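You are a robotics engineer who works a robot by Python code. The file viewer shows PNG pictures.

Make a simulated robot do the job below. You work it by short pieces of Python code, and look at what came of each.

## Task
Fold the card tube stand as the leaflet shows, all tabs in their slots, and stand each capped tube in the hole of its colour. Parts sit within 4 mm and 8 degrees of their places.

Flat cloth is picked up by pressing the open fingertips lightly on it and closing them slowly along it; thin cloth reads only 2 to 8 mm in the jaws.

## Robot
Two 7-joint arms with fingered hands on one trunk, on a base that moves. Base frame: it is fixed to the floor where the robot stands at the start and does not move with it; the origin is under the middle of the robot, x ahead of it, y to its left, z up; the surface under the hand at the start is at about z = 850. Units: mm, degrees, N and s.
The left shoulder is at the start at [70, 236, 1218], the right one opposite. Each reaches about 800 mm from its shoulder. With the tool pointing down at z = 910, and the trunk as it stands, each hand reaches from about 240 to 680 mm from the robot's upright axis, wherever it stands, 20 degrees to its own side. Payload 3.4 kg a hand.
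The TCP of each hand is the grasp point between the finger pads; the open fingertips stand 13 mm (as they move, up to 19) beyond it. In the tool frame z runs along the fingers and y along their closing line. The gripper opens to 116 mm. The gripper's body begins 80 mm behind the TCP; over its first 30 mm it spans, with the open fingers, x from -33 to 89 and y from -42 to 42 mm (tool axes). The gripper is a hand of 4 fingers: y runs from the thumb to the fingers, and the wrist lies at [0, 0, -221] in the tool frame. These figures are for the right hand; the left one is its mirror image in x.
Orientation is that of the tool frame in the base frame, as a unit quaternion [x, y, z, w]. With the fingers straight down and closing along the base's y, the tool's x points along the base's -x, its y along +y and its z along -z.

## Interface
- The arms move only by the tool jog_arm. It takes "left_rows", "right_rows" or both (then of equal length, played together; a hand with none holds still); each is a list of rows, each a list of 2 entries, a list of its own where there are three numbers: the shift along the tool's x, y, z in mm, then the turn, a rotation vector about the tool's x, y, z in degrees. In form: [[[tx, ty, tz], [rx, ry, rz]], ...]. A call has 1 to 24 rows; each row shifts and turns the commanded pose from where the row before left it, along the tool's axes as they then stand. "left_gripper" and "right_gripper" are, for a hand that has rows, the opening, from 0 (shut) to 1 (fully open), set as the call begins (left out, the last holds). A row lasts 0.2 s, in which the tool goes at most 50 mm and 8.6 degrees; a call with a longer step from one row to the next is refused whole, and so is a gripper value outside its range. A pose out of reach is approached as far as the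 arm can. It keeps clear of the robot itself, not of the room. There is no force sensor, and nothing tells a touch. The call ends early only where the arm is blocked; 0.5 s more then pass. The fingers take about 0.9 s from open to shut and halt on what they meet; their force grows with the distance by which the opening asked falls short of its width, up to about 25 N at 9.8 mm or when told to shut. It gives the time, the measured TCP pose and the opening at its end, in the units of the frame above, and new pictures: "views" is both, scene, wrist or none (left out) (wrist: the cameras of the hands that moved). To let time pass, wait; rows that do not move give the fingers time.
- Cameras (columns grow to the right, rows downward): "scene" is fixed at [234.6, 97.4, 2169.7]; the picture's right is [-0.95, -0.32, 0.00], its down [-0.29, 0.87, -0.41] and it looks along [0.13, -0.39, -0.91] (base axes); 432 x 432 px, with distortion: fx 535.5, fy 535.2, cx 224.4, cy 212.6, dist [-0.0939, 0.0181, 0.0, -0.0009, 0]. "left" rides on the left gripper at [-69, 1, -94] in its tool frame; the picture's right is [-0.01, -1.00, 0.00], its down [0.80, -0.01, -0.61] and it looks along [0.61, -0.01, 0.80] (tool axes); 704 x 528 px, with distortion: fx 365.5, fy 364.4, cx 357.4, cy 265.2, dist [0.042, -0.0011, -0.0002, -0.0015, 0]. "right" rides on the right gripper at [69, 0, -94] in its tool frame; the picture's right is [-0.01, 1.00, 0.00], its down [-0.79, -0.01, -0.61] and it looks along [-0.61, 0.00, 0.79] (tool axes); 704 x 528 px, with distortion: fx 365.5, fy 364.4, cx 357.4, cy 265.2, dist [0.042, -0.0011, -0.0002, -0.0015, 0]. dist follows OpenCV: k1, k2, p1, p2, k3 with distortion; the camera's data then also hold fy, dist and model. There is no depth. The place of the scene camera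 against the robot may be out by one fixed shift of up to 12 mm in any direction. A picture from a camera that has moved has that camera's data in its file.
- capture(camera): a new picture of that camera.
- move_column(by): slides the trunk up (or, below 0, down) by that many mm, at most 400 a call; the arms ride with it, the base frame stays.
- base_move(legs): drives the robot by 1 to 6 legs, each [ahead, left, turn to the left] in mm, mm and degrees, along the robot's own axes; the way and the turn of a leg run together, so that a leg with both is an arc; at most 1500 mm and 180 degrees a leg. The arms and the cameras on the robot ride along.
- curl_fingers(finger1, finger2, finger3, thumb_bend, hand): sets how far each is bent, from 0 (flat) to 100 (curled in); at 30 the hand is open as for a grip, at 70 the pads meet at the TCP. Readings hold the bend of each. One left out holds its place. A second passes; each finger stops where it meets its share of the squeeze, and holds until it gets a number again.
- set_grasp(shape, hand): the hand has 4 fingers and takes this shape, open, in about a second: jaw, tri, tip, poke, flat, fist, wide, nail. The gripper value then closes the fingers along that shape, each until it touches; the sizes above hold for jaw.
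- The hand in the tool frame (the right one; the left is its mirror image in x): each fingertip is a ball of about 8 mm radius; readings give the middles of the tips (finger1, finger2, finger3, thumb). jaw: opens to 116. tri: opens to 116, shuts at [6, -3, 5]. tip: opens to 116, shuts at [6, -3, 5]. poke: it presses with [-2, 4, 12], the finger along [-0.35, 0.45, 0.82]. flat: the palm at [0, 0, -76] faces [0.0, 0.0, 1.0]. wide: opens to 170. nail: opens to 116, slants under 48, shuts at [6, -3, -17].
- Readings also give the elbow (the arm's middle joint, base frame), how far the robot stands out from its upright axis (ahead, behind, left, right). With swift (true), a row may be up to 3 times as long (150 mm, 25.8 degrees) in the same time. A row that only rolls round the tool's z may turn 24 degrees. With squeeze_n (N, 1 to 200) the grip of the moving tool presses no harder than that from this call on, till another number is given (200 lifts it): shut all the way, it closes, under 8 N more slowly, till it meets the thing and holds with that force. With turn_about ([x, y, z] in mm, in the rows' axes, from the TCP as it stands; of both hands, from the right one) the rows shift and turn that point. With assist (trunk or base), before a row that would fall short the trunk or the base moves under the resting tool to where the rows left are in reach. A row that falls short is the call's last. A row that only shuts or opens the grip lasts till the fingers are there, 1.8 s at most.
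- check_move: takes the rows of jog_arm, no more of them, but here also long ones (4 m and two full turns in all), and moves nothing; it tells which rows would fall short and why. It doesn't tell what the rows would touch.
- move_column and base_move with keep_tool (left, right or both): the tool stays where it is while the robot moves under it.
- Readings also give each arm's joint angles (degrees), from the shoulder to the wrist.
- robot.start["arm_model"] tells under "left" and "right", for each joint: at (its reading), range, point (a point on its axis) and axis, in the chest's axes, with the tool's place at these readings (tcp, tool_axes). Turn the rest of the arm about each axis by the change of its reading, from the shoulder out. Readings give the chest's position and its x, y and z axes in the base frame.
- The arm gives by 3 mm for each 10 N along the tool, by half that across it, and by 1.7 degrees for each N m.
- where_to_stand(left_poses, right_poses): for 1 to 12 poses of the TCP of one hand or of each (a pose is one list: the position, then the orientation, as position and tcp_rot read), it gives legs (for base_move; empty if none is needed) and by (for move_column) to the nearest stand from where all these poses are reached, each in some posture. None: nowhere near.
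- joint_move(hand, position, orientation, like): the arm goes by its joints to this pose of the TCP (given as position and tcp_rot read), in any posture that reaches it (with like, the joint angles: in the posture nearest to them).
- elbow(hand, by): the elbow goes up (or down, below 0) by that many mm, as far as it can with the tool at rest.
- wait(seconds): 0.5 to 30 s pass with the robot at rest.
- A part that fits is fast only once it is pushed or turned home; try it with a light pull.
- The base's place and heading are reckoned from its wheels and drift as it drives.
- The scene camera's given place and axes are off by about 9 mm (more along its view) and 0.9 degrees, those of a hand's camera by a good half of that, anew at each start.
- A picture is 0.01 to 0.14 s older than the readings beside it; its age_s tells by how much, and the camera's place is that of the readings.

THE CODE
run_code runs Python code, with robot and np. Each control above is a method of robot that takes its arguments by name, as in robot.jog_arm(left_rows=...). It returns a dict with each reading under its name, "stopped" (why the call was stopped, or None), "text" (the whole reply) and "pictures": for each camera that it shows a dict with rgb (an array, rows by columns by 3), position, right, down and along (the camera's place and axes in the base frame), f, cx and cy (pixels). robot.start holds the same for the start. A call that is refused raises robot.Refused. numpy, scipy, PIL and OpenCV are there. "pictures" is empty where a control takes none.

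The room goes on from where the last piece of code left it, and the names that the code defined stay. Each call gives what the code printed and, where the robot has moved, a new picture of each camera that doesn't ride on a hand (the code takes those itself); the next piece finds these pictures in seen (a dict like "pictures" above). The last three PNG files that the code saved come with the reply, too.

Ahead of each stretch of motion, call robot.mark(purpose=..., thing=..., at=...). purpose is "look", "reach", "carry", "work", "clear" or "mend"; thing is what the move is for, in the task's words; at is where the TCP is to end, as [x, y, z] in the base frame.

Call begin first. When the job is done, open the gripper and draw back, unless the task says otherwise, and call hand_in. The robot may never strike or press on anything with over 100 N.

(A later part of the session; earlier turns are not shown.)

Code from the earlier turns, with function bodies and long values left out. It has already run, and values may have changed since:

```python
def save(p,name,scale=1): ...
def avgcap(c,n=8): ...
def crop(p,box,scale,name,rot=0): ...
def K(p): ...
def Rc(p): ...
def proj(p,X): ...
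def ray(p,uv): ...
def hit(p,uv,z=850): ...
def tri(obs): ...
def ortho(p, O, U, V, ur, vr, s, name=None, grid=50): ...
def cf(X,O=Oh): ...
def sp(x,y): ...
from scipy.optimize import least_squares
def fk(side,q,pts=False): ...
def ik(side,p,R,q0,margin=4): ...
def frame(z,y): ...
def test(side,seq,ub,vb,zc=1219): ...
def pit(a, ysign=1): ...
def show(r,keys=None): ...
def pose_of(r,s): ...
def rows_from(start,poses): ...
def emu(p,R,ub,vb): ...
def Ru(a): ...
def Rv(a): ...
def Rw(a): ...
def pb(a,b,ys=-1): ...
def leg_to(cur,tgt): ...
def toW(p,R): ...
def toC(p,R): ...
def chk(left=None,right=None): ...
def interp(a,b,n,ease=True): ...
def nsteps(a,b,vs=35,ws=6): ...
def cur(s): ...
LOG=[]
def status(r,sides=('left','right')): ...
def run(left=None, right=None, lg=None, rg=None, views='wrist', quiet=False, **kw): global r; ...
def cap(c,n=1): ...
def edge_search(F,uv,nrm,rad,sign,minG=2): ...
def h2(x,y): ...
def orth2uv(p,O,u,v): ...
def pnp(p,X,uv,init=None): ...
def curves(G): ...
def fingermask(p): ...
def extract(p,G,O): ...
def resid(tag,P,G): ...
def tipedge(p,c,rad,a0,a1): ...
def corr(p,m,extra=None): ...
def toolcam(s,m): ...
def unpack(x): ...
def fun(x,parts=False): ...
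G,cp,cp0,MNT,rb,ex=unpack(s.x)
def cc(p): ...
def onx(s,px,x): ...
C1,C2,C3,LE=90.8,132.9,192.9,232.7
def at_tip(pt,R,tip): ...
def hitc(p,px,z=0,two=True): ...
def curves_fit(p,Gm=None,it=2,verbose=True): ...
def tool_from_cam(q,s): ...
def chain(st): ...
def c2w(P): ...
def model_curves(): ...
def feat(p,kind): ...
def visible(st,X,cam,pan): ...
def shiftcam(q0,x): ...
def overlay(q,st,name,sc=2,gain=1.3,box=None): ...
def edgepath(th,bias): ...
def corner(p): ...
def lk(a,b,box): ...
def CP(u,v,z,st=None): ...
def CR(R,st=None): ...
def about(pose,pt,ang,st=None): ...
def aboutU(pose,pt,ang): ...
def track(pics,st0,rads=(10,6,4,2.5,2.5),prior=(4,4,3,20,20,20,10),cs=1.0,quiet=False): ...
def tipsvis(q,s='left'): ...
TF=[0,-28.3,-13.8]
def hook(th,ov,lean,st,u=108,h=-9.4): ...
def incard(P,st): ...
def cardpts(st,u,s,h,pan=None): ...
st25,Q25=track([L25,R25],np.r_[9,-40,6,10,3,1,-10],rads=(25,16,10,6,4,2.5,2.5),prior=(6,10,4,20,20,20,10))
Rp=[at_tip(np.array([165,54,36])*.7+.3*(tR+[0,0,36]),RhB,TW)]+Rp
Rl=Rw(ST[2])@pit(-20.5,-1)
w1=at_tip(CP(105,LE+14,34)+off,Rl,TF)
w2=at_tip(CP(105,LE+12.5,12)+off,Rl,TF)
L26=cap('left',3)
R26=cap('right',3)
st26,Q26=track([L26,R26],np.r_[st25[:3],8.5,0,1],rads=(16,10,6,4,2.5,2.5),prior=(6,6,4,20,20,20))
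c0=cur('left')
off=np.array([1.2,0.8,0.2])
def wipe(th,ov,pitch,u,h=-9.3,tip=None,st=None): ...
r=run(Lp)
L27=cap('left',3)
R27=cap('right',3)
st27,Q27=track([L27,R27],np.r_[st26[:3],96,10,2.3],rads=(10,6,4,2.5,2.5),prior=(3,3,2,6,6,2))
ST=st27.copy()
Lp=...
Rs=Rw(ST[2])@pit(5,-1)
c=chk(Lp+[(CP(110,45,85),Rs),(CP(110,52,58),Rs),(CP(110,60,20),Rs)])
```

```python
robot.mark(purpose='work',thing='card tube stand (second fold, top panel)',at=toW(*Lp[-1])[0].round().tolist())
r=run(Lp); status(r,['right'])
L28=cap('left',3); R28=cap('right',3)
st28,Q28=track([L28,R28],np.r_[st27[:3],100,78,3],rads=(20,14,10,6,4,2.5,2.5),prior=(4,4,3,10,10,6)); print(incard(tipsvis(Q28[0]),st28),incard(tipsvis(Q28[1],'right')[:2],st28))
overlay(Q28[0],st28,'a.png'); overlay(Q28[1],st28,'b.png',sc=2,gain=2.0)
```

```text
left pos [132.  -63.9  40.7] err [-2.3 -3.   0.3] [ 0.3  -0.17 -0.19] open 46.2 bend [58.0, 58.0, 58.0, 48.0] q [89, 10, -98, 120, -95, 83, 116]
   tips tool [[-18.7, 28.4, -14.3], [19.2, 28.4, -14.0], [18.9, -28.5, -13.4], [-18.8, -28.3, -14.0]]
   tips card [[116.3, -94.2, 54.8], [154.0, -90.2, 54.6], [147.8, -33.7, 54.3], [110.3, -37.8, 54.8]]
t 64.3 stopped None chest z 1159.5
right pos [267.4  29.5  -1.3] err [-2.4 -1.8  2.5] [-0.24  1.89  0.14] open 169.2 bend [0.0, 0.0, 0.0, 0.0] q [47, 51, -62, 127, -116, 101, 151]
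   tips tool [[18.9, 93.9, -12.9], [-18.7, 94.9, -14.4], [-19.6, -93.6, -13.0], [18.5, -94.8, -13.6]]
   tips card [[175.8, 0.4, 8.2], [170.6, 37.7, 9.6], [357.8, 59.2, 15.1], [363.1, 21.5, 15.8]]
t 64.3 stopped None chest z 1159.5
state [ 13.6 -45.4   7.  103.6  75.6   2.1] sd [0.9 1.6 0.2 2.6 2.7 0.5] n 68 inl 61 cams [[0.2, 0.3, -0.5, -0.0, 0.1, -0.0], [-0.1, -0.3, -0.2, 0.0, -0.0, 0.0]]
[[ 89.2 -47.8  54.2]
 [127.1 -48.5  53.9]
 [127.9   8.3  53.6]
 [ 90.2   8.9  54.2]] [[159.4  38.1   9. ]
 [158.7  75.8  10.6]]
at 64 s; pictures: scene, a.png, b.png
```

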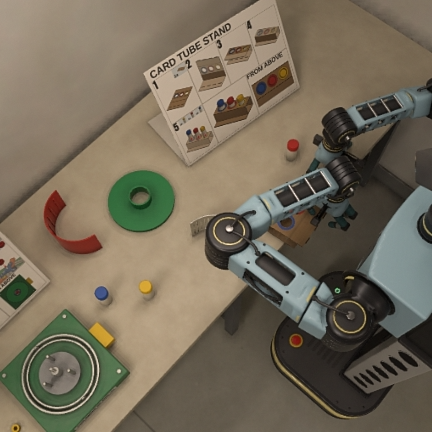

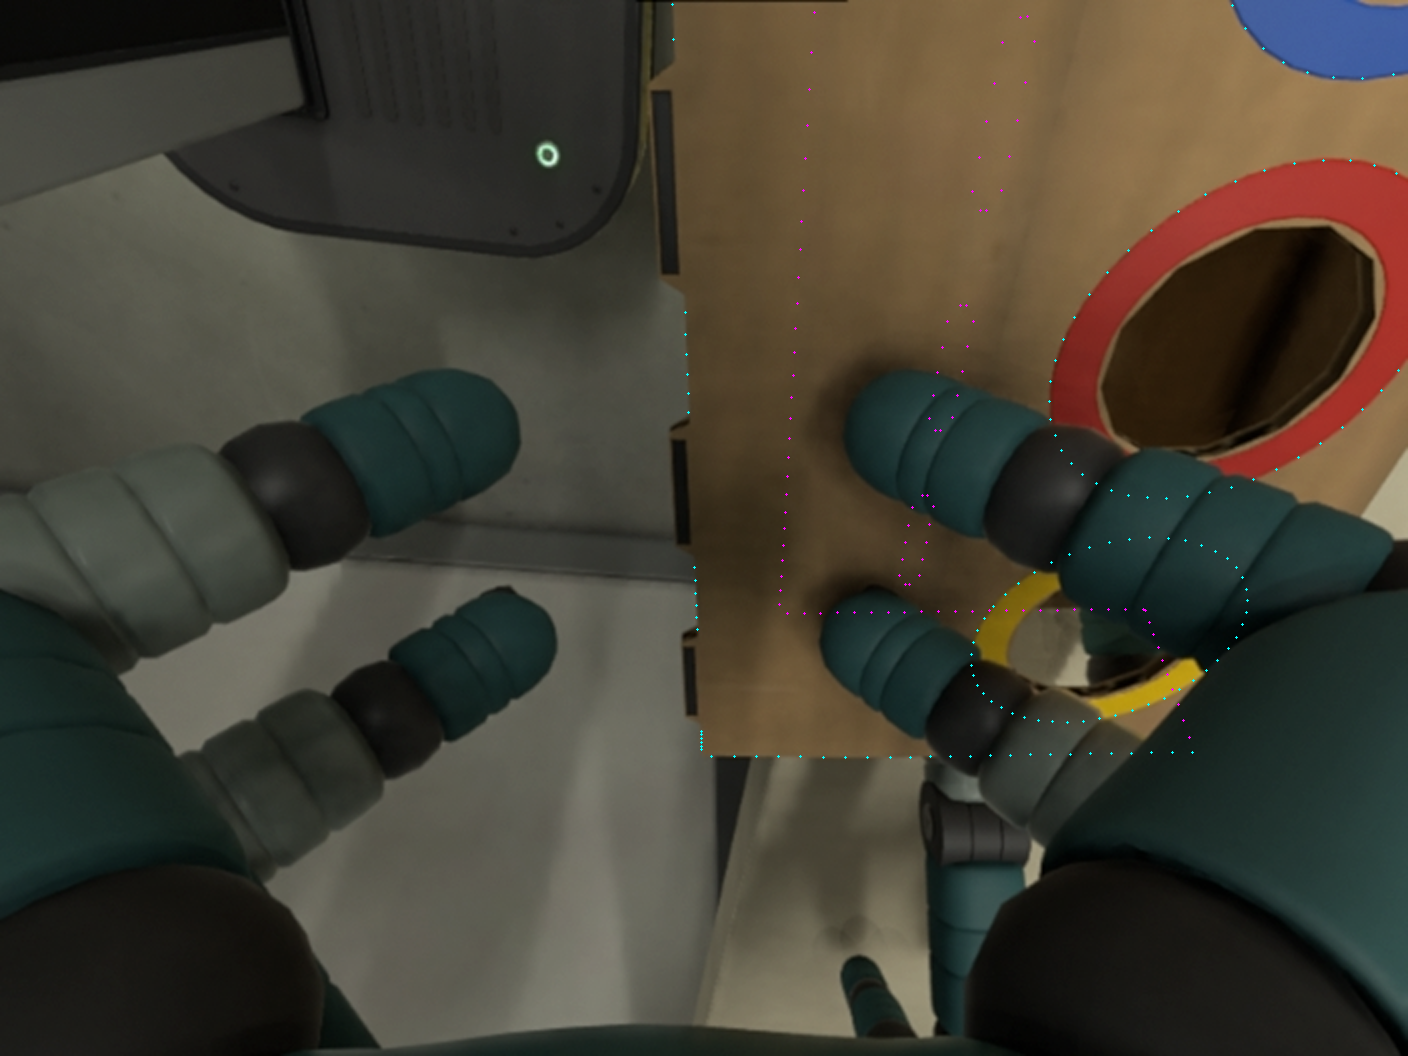

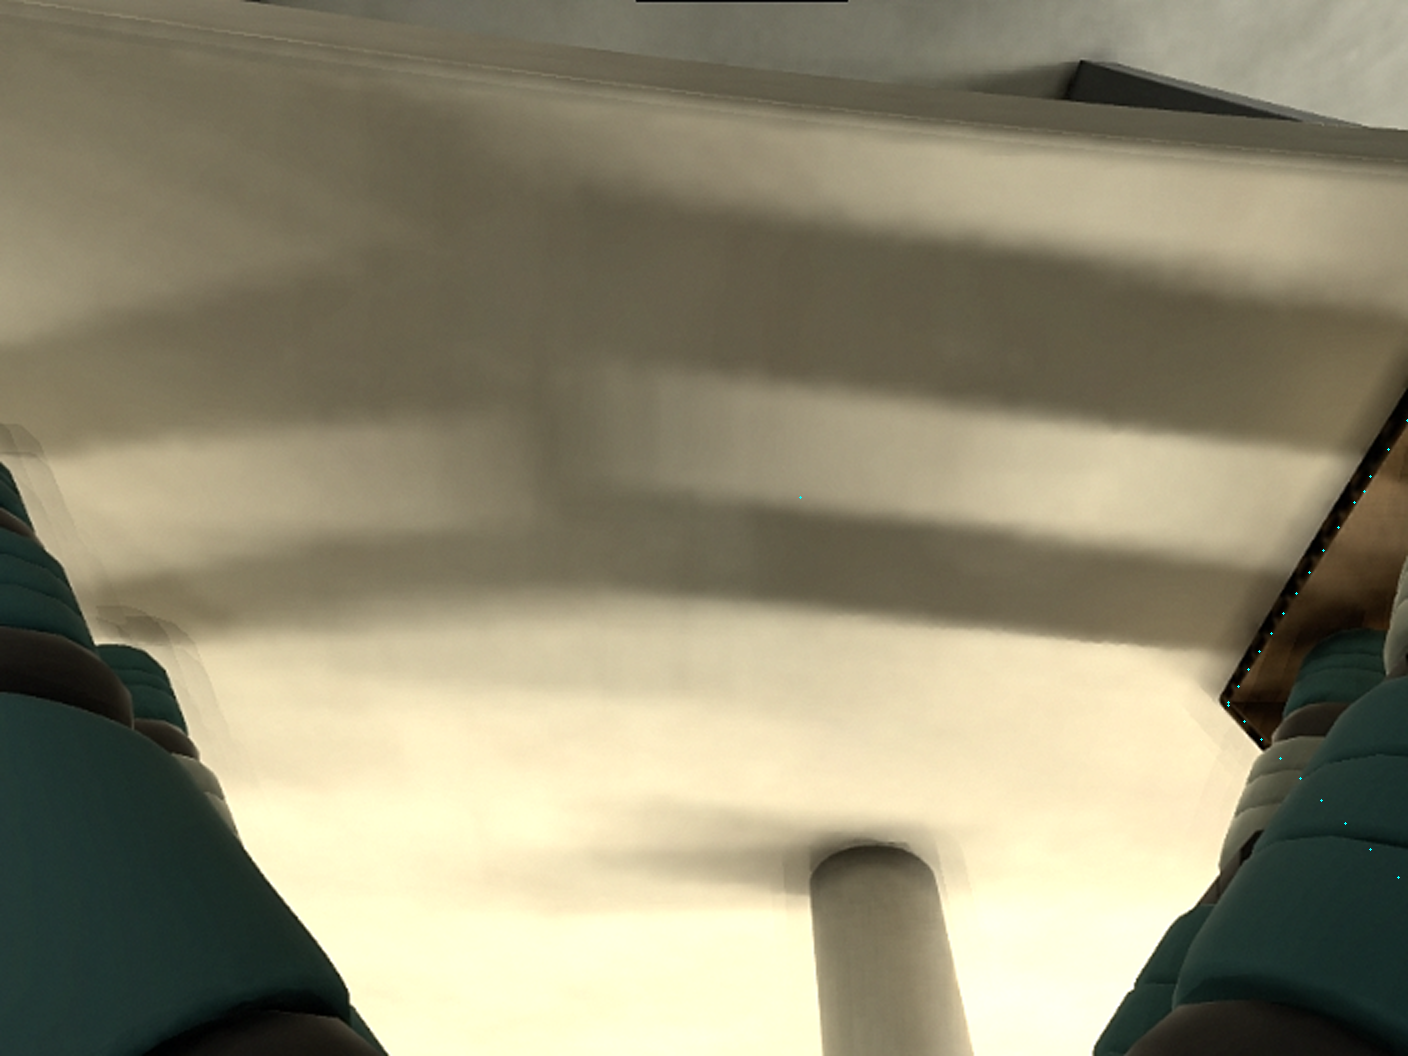

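```python
ST=st28.copy(); off=np.array([1.5,1.5,0.2])
Lp=[wipe((99,72,2),27,0,109,h=-10),wipe((94,66.5,1),26,2,109,h=-11),wipe((89,61,0),24,5,108,h=-16)]
Rs=Rw(ST[2])@pit(14,-1); top=(CP(106,52,127)+off,Rs)
Lp+=interp(Lp[-1],top,4)
for p,R in Lp: print(incard(p+R@TF,ST),incard(p+R@[0,28.4,-14],ST))
print(incard(cardpts(np.r_[ST[:3],89,61,0],100,[C2,C3,LE+2.7],0),ST))
```

```text
[110.7  14.8  63.9] [110.7 -41.9  64.1]
[110.7  23.   78.3] [110.7 -33.7  76.5]
[109.7  35.2  95.3] [109.7 -21.3  90.6]
[109.3  43.6 105.7] [109.3 -12.7  99.2]
[108.7  56.4 121.4] [108.7   0.4 112.3]
[108.1  69.1 137.1] [108.1  13.6 125.3]
[107.7  77.4 147.4] [107.7  22.4 133.9]
[[100.   91.5  43.3]
 [100.   39.6  73.3]
 [100.    2.8  94.6]]
at 64 s; pictures: none, as the robot has not moved
```

```python
import inspect
L=cap('left',3);R_=cap('right',3);S=cap('scene',3)
save(L,'L.png',2);save(R_,'R.png',2);save(S,'S.png',2)
status(r,['left','right'])
```

```text
left pos [132.  -63.9  40.7] err [-2.3 -3.   0.3] [ 0.3  -0.17 -0.19] open 46.2 bend [58.0, 58.0, 58.0, 48.0] q [89, 10, -98, 120, -95, 83, 116]
   tips tool [[-18.7, 28.4, -14.3], [19.2, 28.4, -14.0], [18.9, -28.5, -13.4], [-18.8, -28.3, -14.0]]
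   tips card [[116.3, -94.2, 54.8], [154.0, -90.2, 54.6], [147.8, -33.7, 54.3], [110.3, -37.8, 54.8]]
right pos [267.4  29.5  -1.3] err [-2.4 -1.8  2.5] [-0.24  1.89  0.14] open 169.2 bend [0.0, 0.0, 0.0, 0.0] q [47, 51, -62, 127, -116, 101, 151]
   tips tool [[18.9, 93.9, -12.9], [-18.7, 94.9, -14.4], [-19.6, -93.6, -13.0], [18.5, -94.8, -13.6]]
   tips card [[175.8, 0.4, 8.2], [170.6, 37.7, 9.6], [357.8, 59.2, 15.1], [363.1, 21.5, 15.8]]
t 64.3 stopped None chest z 1159.5
at 64 s; pictures: L.png, R.png, S.png
```

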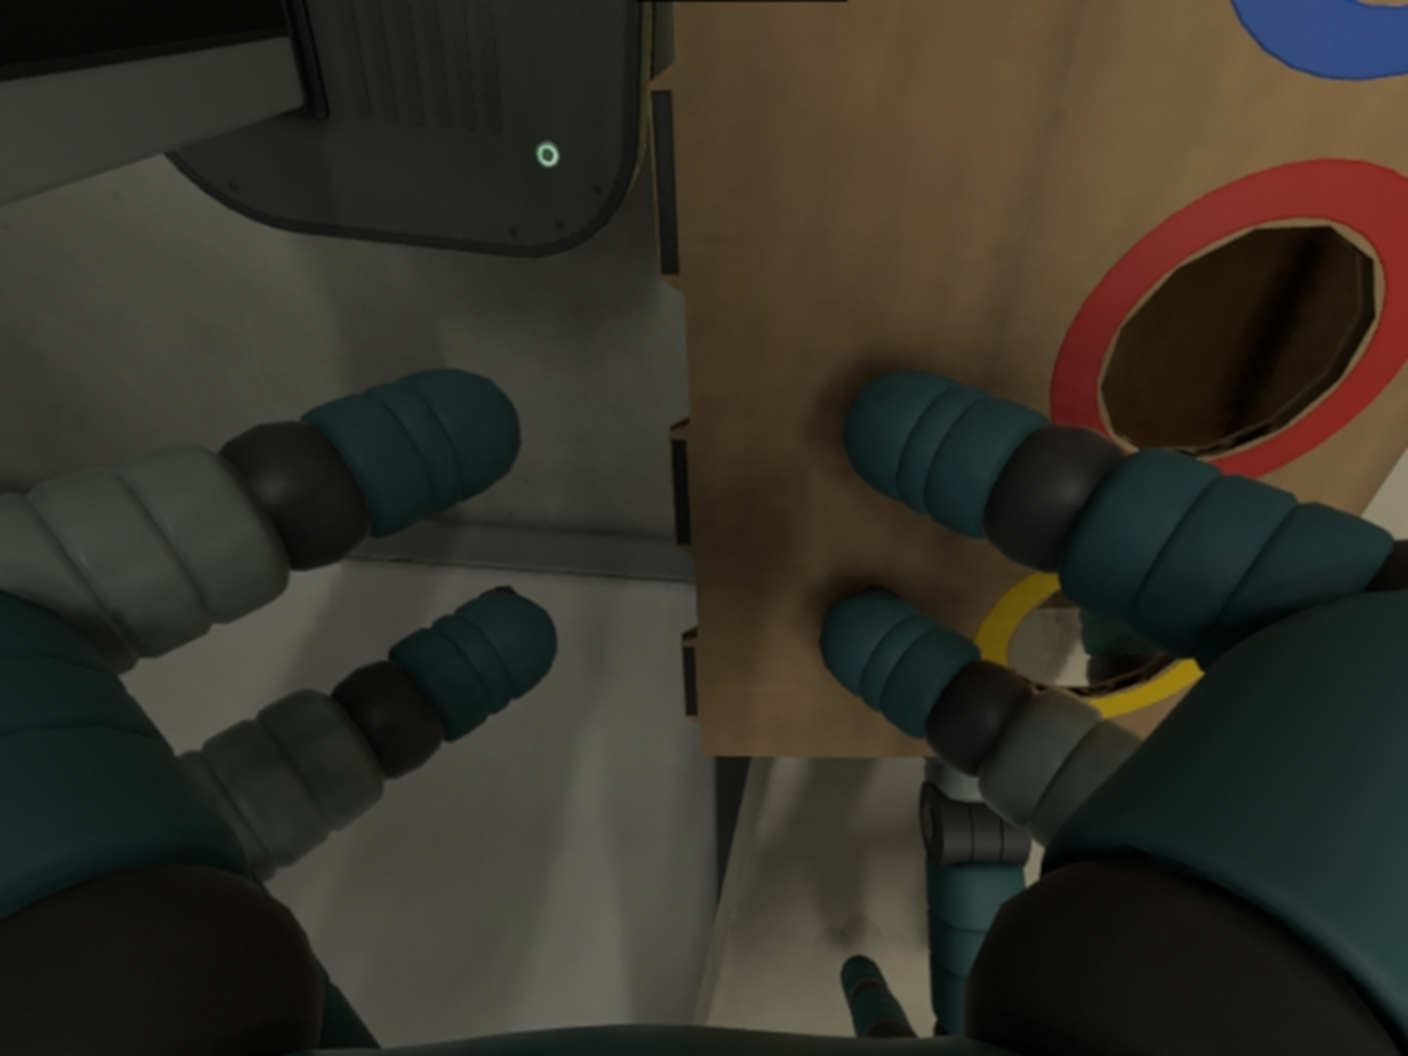

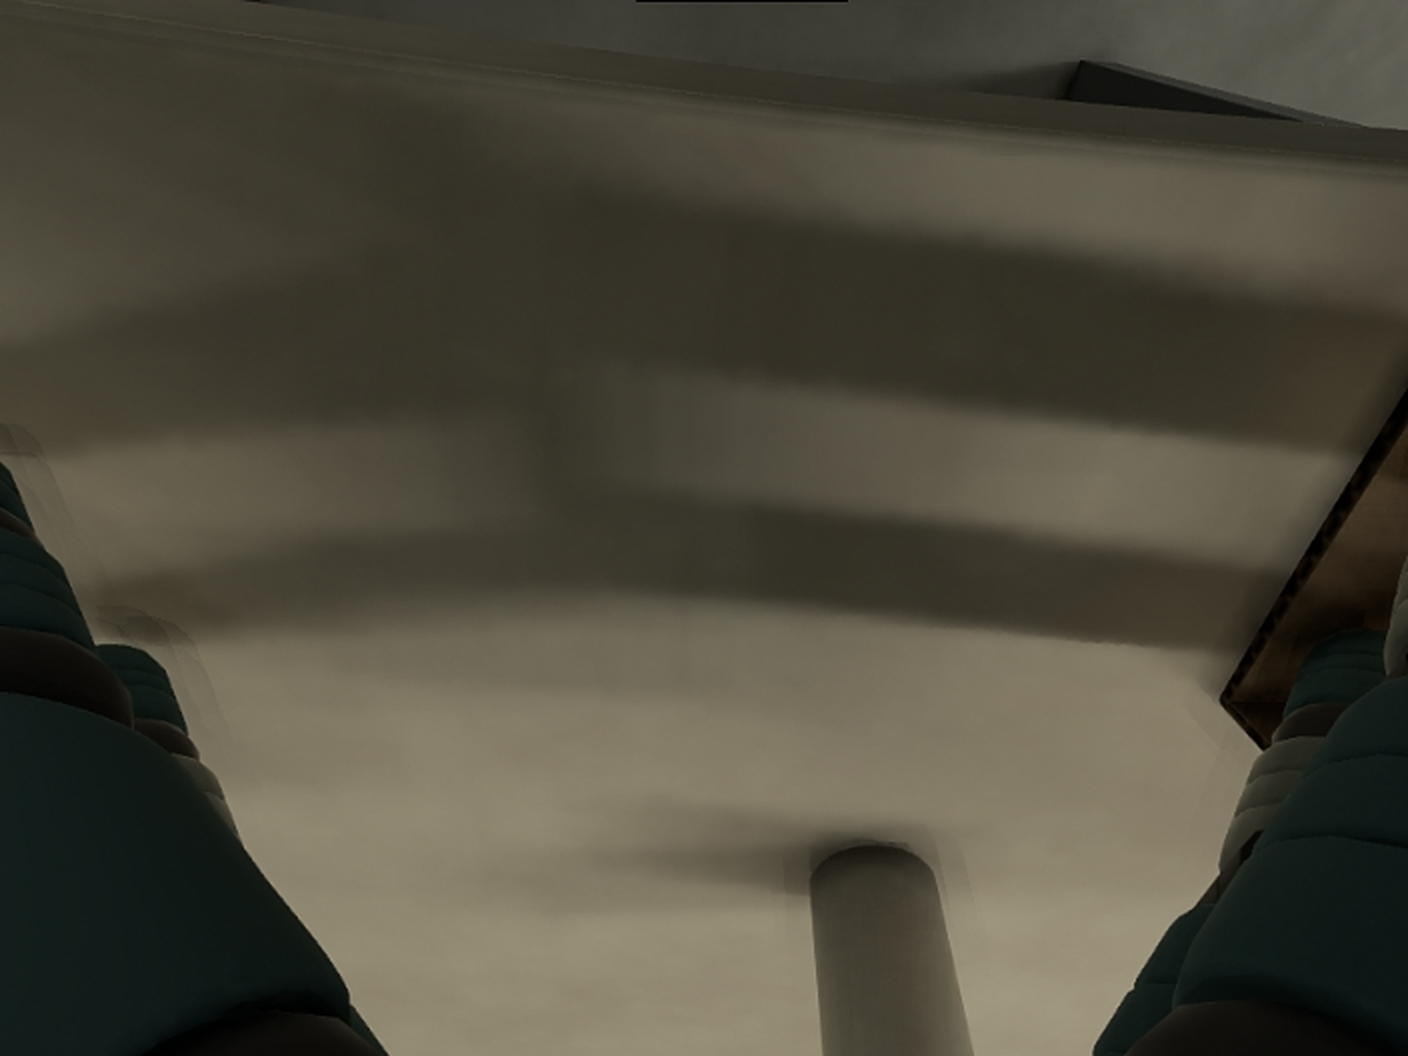

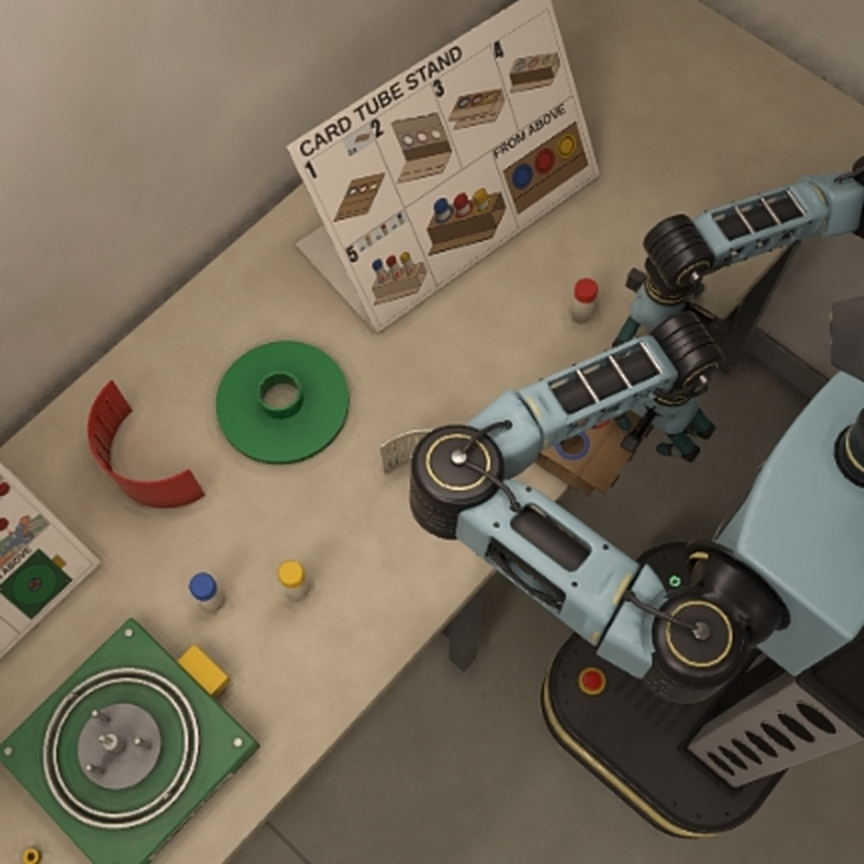

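```python
robot.mark(purpose='reach',thing='card tube stand (front wall)',at=c2w(Lp[-1][0]).tolist())
run(left=Lp)
r=robot.set_grasp(shape='jaw',hand='left'); status(r,['left'])
L=cap('left',3);R_=cap('right',3)
st29,Q=track([L,R_],np.r_[ST[:3],89,61,2])
overlay(Q[0],st29,'L.png'); overlay(Q[1],st29,'R.png')
print(incard(tipsvis(Q[0],'left'),st29))
```

```text
left pos [120.3   9.3 126.7] err [-1.6 -1.4 -0.5] [-0.01 -0.13 -0.1 ] open 45.0 bend [58.0, 58.0, 59.0, 48.0] q [101, 13, -92, 118, -93, 91, 112]
   tips tool [[-18.7, 28.4, -14.3], [19.2, 28.4, -14.0], [19.0, -28.4, -14.4], [-17.8, -28.1, -13.5]]
   tips card [[105.4, -23.7, 133.7], [143.1, -19.1, 133.5], [136.2, 35.5, 147.6], [99.7, 31.0, 146.5]]
t 66.4 stopped None chest z 1159.3
left pos [120.4   9.3 126.6] err [-1.5 -1.4 -0.6] [-0.01 -0.13 -0.1 ] open 113.4 bend [32.0, 32.0, 32.0, 30.0] q [101, 13, -92, 118, -93, 91, 112]
   tips tool [[-19.0, 62.6, 5.4], [19.6, 62.9, 4.7], [18.7, -63.4, 3.9], [-19.0, -64.9, 5.7]]
   tips card [[108.7, -52.0, 106.2], [147.1, -47.9, 106.9], [131.5, 73.5, 138.2], [93.8, 70.9, 136.7]]
t 67.3 stopped None chest z 1159.2
state [ 13.5 -44.9   6.8  93.7  61.7   2. ] sd [ 1.   1.5  0.3  4.1 18.4 20. ] n 16 inl 16 cams [[-0.0, 0.0, 0.0, 0.0, 0.0, 0.0], [0.0, -0.0, -0.1, -0.0, -0.0, 0.0]]
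[[ 87.1  -6.3 104.9]
 [125.7  -6.8 105.6]
 [124.5 115.6 136.8]
 [ 86.8 117.5 135.4]]
at 67 s; pictures: scene, L.png, R.png
```

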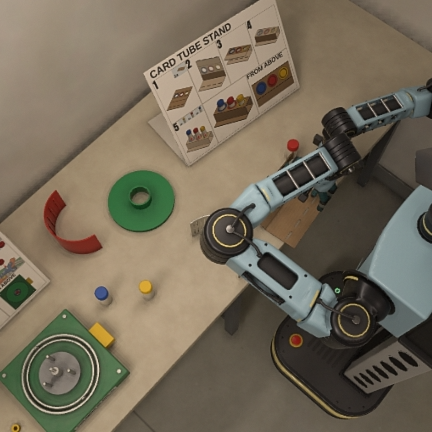

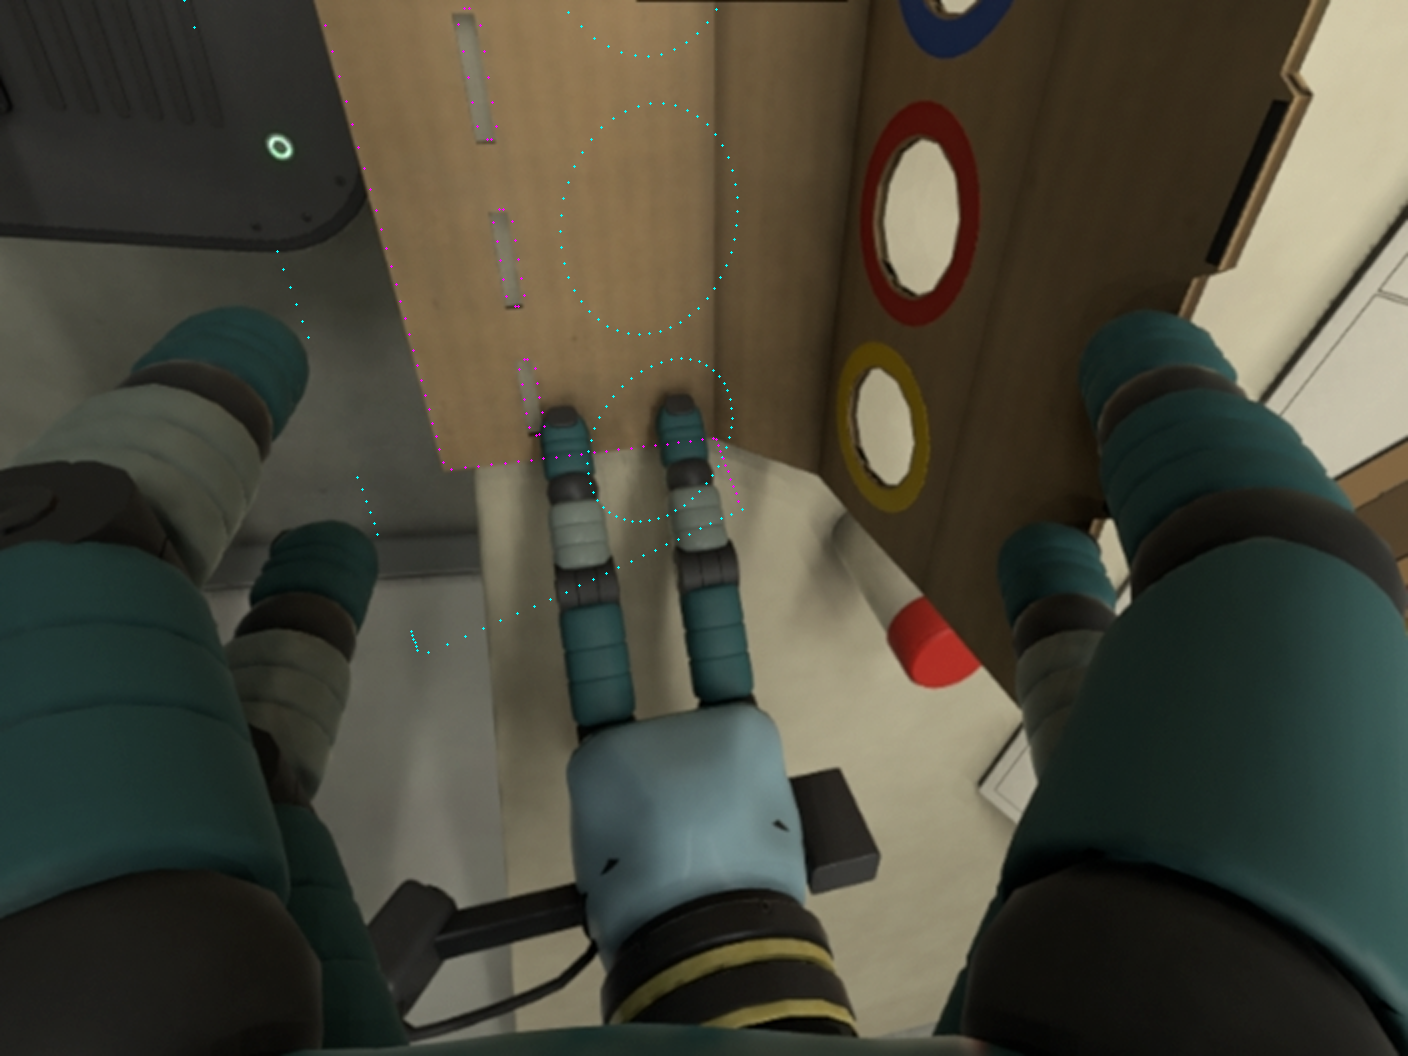

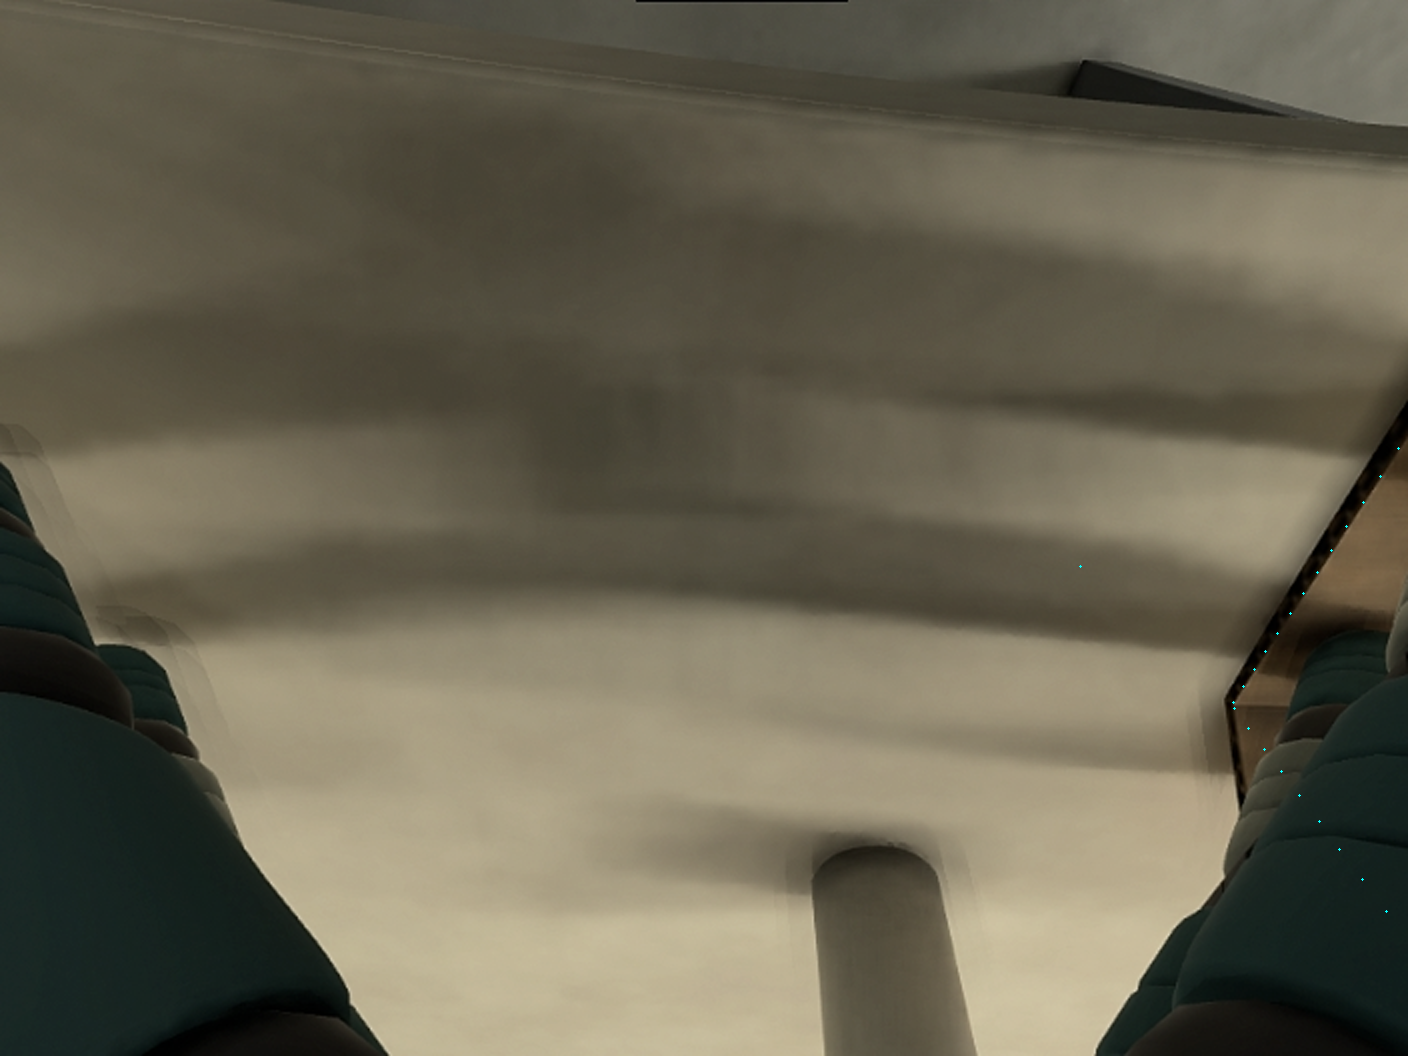

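```python
Lm=LOG[-2];Rm=LOG[-1]
# look at the wrist picture taken at the end of the last jog (before the hand opened), if any
print([k for k in seen])
q=cc(Lm)
def e2(th):
    st=np.r_[ST[:3],th]
    X=[cardpts(st,G['Wd'],C2,1.25,1),cardpts(st,85.1,162.3,1.25,2),cardpts(st,137.5,162.3,1.25,2),cardpts(st,G['Wd'],C3,1.25,2),cardpts(st,64+13,LE,1.25,3)]
    obs=np.array([(818,473),(921,215),(884,427),(928,590),(1205,275)])/2
    return (proj(q,c2w(np.array(X)))-obs).ravel()
s=least_squares(e2,[60,35,0]); print(s.x,s.fun.round(1))
st29,Q=track([Lm,Rm],np.r_[ST[:3],s.x])
overlay(Q[0],st29,'L.png'); 
print(incard(tipsvis(Q[0],'left'),st29))
for s_,pan in((C2,1),(C3,2),(LE,3)): print(incard(cardpts(st29,106,s_,0,pan),st29))
```

```text
['scene']
[47.40422039 36.53060851  0.81910748] [ 3.2  0.1  0.2  0.8  0.6 -0.7 -0.4 -0.3  0.4  3.2]
state [ 13.8 -45.7   6.9  50.3  33.3  -0.5] sd [0.8 0.9 0.1 0.2 0.3 0.3] n 188 inl 183 cams [[-0.2, -0.1, 2.0, 0.1, 0.2, -0.1], [0.2, 0.1, -0.1, 0.1, -0.0, 0.1]]
[[ 86.1  -5.5 106.6]
 [124.7  -6.  107.2]
 [124.1 116.3 138.7]
 [ 86.4 118.3 137.3]]
[106.  117.7  33.6]
[106.  124.4  93.3]
[106.  129.2 132.8]
at 67 s; pictures: L.png
```

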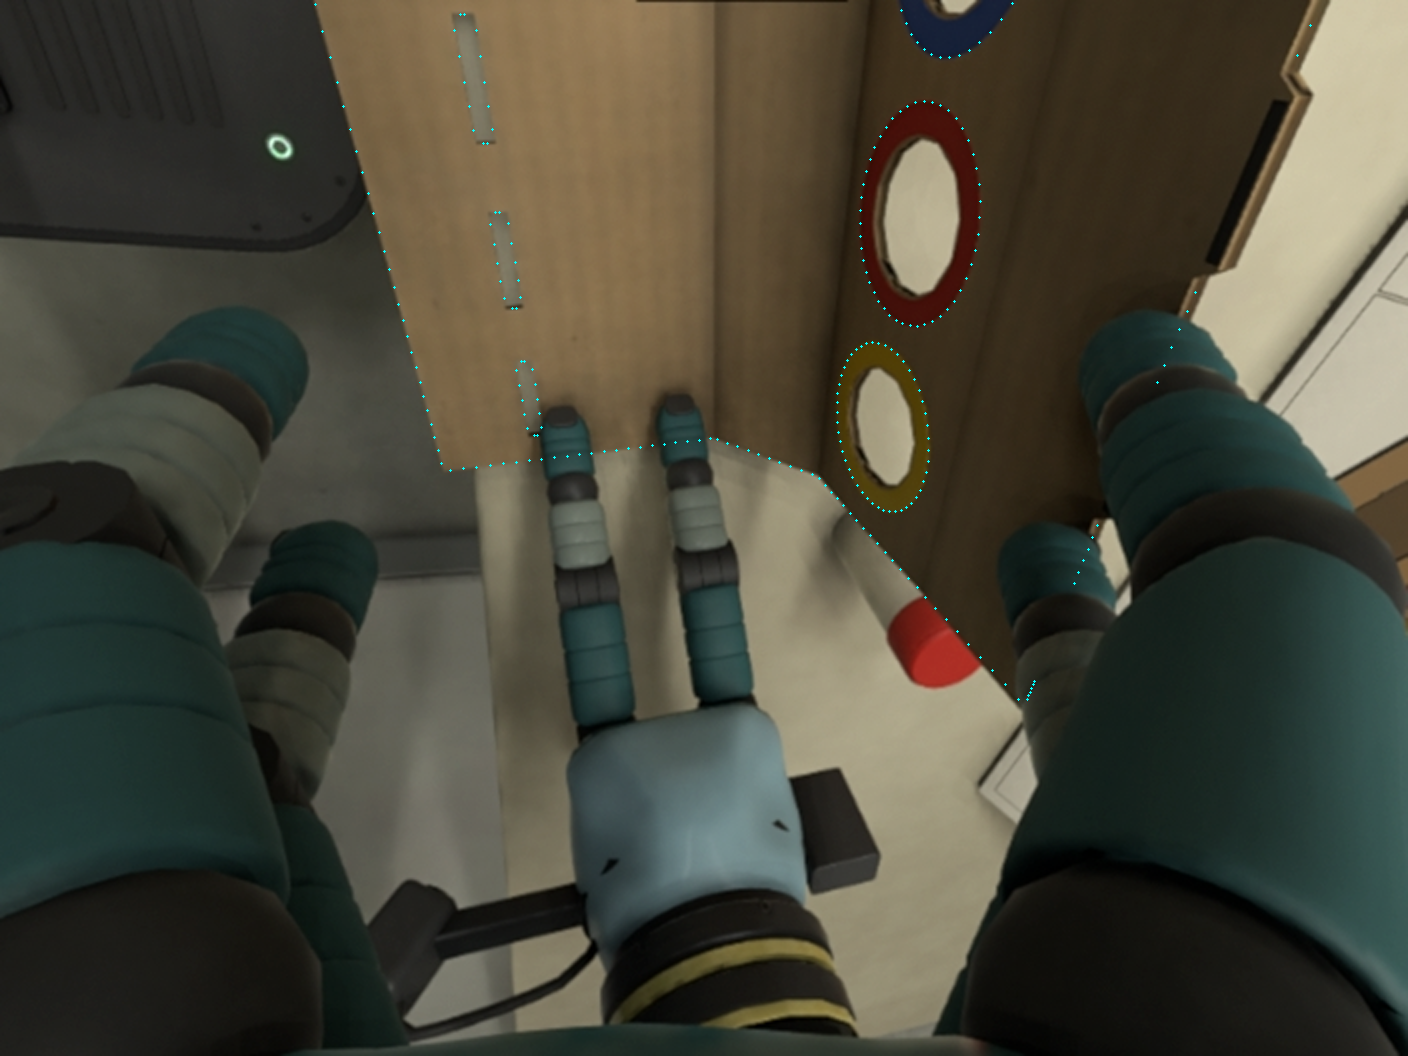

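```python
import re
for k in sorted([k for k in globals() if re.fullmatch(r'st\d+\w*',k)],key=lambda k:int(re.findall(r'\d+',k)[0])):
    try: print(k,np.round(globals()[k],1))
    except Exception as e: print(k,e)
print(len(LOG))
crop(Lm,(480,20,704,330),5,'a.png')
save(seen['scene'],'S.png',2)
print(r['text'])
```

```text
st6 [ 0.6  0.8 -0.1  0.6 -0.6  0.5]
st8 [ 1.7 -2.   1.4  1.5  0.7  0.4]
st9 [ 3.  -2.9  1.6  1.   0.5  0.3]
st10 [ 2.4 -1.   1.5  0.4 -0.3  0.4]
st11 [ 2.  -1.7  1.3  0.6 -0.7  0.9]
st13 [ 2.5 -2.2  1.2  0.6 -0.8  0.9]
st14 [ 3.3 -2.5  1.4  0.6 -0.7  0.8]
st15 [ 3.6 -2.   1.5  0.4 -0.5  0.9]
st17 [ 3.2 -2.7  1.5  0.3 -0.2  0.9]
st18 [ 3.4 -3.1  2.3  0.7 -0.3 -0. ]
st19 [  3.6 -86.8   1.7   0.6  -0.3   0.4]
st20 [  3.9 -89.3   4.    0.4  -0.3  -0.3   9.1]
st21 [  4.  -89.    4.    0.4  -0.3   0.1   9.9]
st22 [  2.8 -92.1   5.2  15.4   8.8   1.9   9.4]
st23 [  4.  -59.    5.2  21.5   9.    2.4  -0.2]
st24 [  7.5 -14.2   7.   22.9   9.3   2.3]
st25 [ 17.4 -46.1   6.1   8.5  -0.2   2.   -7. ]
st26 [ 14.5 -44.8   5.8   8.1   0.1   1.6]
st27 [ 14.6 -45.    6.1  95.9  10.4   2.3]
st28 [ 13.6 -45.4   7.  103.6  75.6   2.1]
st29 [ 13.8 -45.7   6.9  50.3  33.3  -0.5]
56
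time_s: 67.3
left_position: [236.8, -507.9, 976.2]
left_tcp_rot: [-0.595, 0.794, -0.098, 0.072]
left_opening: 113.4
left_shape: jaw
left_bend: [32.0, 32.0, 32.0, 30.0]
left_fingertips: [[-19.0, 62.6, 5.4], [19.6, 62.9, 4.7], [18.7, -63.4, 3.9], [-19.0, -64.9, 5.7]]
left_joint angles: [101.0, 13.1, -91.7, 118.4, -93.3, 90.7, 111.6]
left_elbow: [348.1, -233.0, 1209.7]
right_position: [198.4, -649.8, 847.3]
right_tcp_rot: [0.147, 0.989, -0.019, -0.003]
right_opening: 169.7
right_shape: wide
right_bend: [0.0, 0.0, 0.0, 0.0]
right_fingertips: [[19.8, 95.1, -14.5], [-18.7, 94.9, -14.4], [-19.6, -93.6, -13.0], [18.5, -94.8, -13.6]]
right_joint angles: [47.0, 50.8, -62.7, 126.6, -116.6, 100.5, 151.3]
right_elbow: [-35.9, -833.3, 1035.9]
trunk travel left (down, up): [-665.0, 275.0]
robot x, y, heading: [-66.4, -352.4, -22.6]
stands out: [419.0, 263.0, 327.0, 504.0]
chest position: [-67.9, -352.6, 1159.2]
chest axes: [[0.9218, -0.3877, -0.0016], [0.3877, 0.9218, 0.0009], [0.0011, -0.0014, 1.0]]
at 67 s; pictures: a.png, S.png
```

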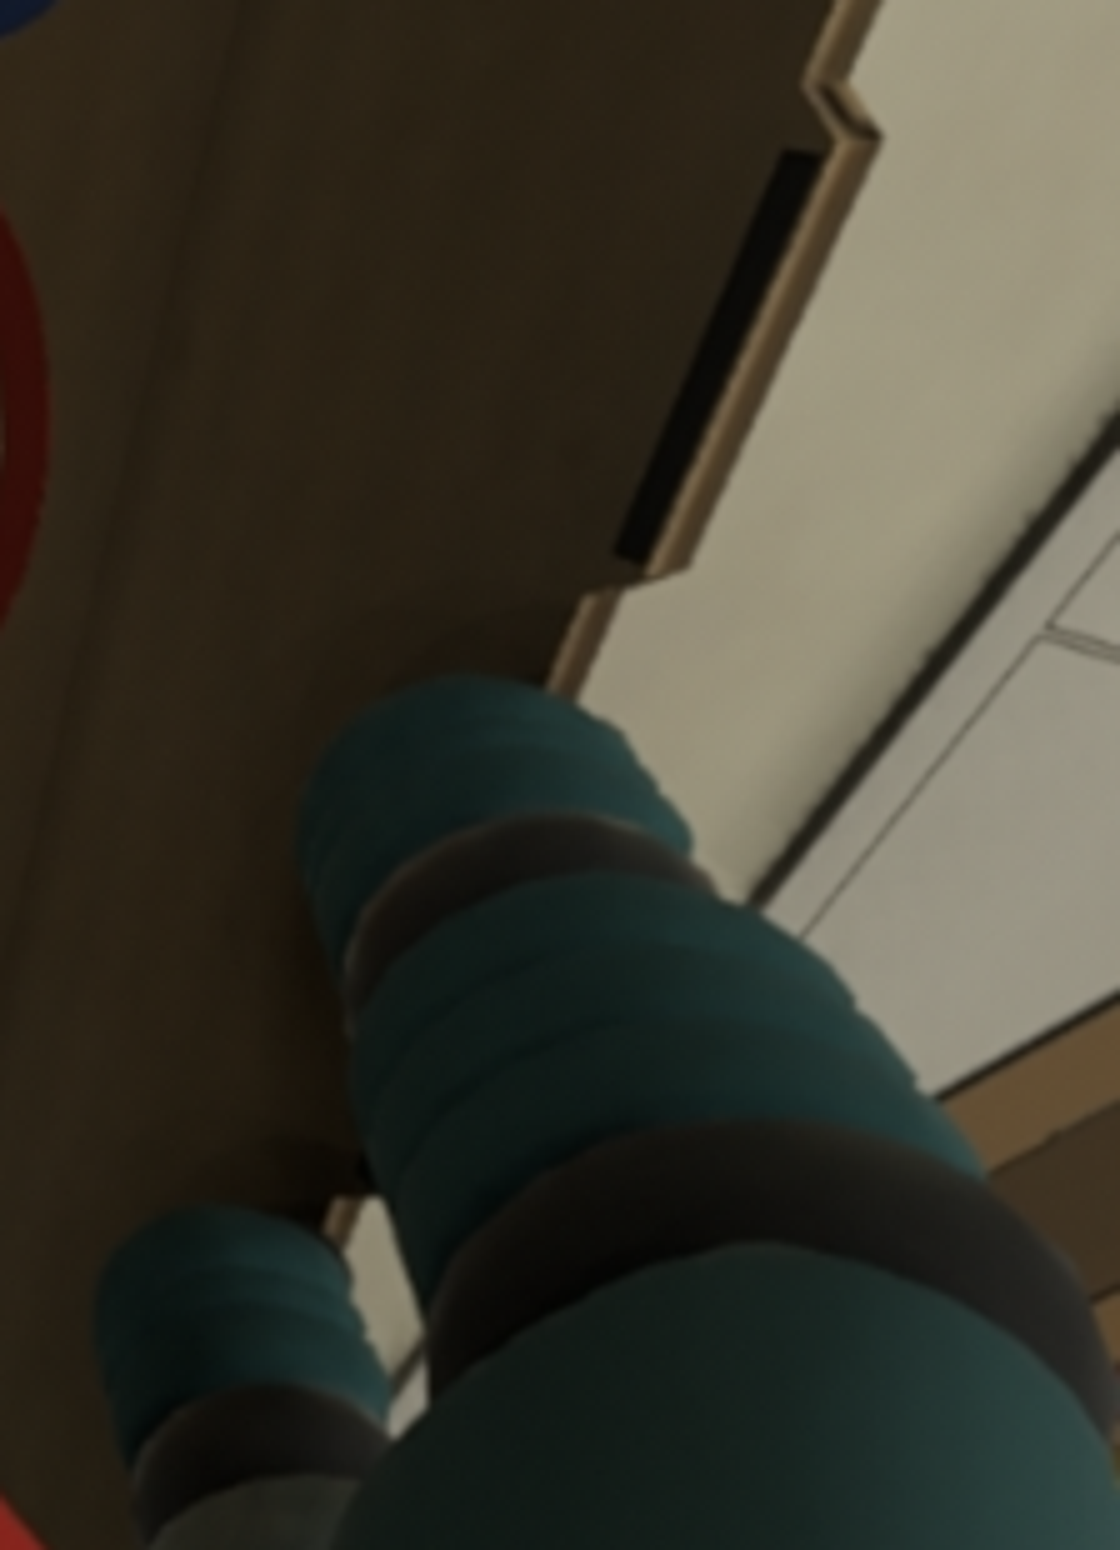

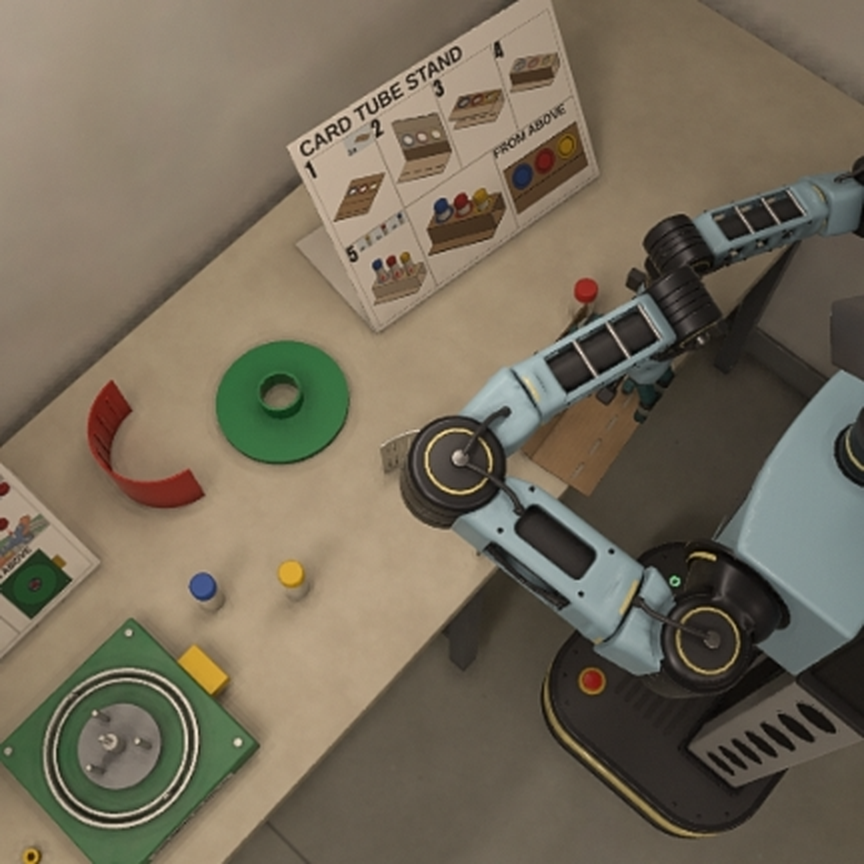

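```python
import time
ST=st29.copy()
print(incard(cur('left')[0],ST))
A=cur('left')
way=[(CP(106,55,143),CR(pit(9,-1))),(CP(106,66,154),CR(pit(3,-1))),(CP(106,84,156),CR(pit(-2,-1)))]
for p,R in way:
    print(incard(p+R@np.array([0,64,5]),ST),incard(p+R@np.array([0,-64,5]),ST))
nxt=[at_tip(CP(106,v,z),CR(pit(a,-1)),[0,64.5,5]) for v,z,a in ((50,160,-9),(85,160,-16),(115,152,-22),(115,135,-25))]
chk(left=way+nxt)
```

```text
[107.5  53.7 127.2]
[106.   -7.4 128. ] [106.  119.  148.1]
[106.    2.3 145.7] [106.  130.2 152.4]
[106.   19.9 153.2] [106.  147.8 148.8]
every row is in reach
left fingertips at the last pose, as now bent (base frame): [[302.0, -506.0, 983.0], [291.0, -542.0, 983.0], [401.0, -575.0, 930.0], [413.0, -539.0, 929.0]]
at 67 s; pictures: scene
```

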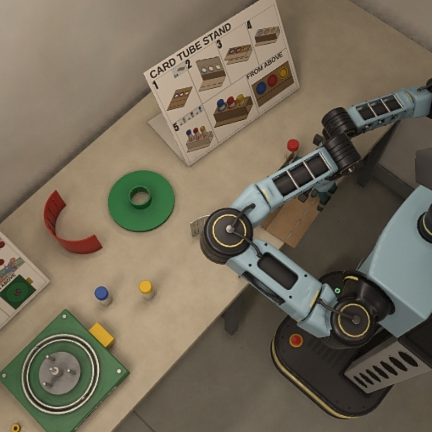

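```python
way=[(CP(106,53,143),CR(pit(10,-1))),(CP(106,64,156),CR(pit(4,-1))),(CP(106,84,158),CR(pit(-2,-1)))]
robot.mark(purpose='mend',thing='card tube stand (get behind the sprung-back wall)',at=c2w(CP(106,175,105)).tolist())
run(left=way)
L=cap('left',3);R_=cap('right',3)
q=cc(L)
# coarse search for the crease angles by the colour rings
def ringmask(p):
    im=p['rgb'].astype(float); R,Gc,B=im[...,0],im[...,1],im[...,2]
    return {'r':(R>1.9*Gc)&(R>1.9*B)&(R>35),'y':(Gc>2.6*B)&(R>40)&(Gc>0.65*R),'b':(B>1.3*R)&(B>1.3*Gc)&(B>30)}
def coarse(p,st,t1=range(40,125,3),t2=range(20,125,3)):
    q=cc(p); M=ringmask(p); a=np.linspace(0,2*np.pi,40,endpoint=False); best=[]
    for x in t1:
        for y in t2:
            sc=0
            for k,u in (('b',32.7),('r',85.1),('y',137.5)):
                uv=proj(q,c2w(cardpts(np.r_[st[:3],x,y,0],u+19*np.cos(a),162.3+19*np.sin(a),0,2))).round().astype(int)
                ok=(uv[:,0]>=0)&(uv[:,0]<704)&(uv[:,1]>=0)&(uv[:,1]<528); sc+=M[k][uv[ok,1],uv[ok,0]].sum()
            best.append((sc,x,y))
    return sorted(best)[::-1][:3]
b=coarse(L,ST); print(b)
st30,Q=track([L,R_],np.r_[ST[:3],b[0][1],b[0][2],1])
overlay(Q[0],st30,'L.png')
print(incard(tipsvis(Q[0],'left'),st30))
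for s_,pan in((C2,1),(C3,2),(LE,3)): print(incard(cardpts(st30,106,s_,0,pan),st30))
```

```text
left pos [118.1  39.1 156.9] err [ 1.4 -1.6 -1.1] [-0.03 -0.05 -0.13] open 115.7 bend [30.0, 30.0, 29.0, 27.0] q [98, 15, -86, 102, -79, 94, 94]
   tips tool [[-19.8, 65.7, 4.9], [19.2, 66.2, 4.7], [18.9, -65.6, 5.1], [-19.0, -65.5, 4.9]]
   tips card [[106.2, -28.6, 154.3], [145.0, -24.5, 154.6], [129.2, 106.2, 149.5], [91.5, 101.6, 149.7]]
t 69.3 stopped None chest z 1159.2
[(np.int64(61), 52, 32), (np.int64(58), 55, 26), (np.int64(46), 52, 35)]
state [ 13.4 -46.4   6.8  50.7  32.7   0.3] sd [0.8 0.9 0.1 0.3 0.3 0.2] n 196 inl 191 cams [[-0.9, -0.7, 0.6, 0.0, 0.1, -0.1], [0.9, 0.8, -0.1, 0.1, -0.0, 0.0]]
[[ 86.2  18.1 154.5]
 [125.2  17.4 154.6]
 [125.2 149.1 149.6]
 [ 87.3 149.2 149.9]]
[106.  117.5  33.8]
[106.  124.4  93.4]
[106.  128.8 133. ]
at 69 s; pictures: scene, L.png
```

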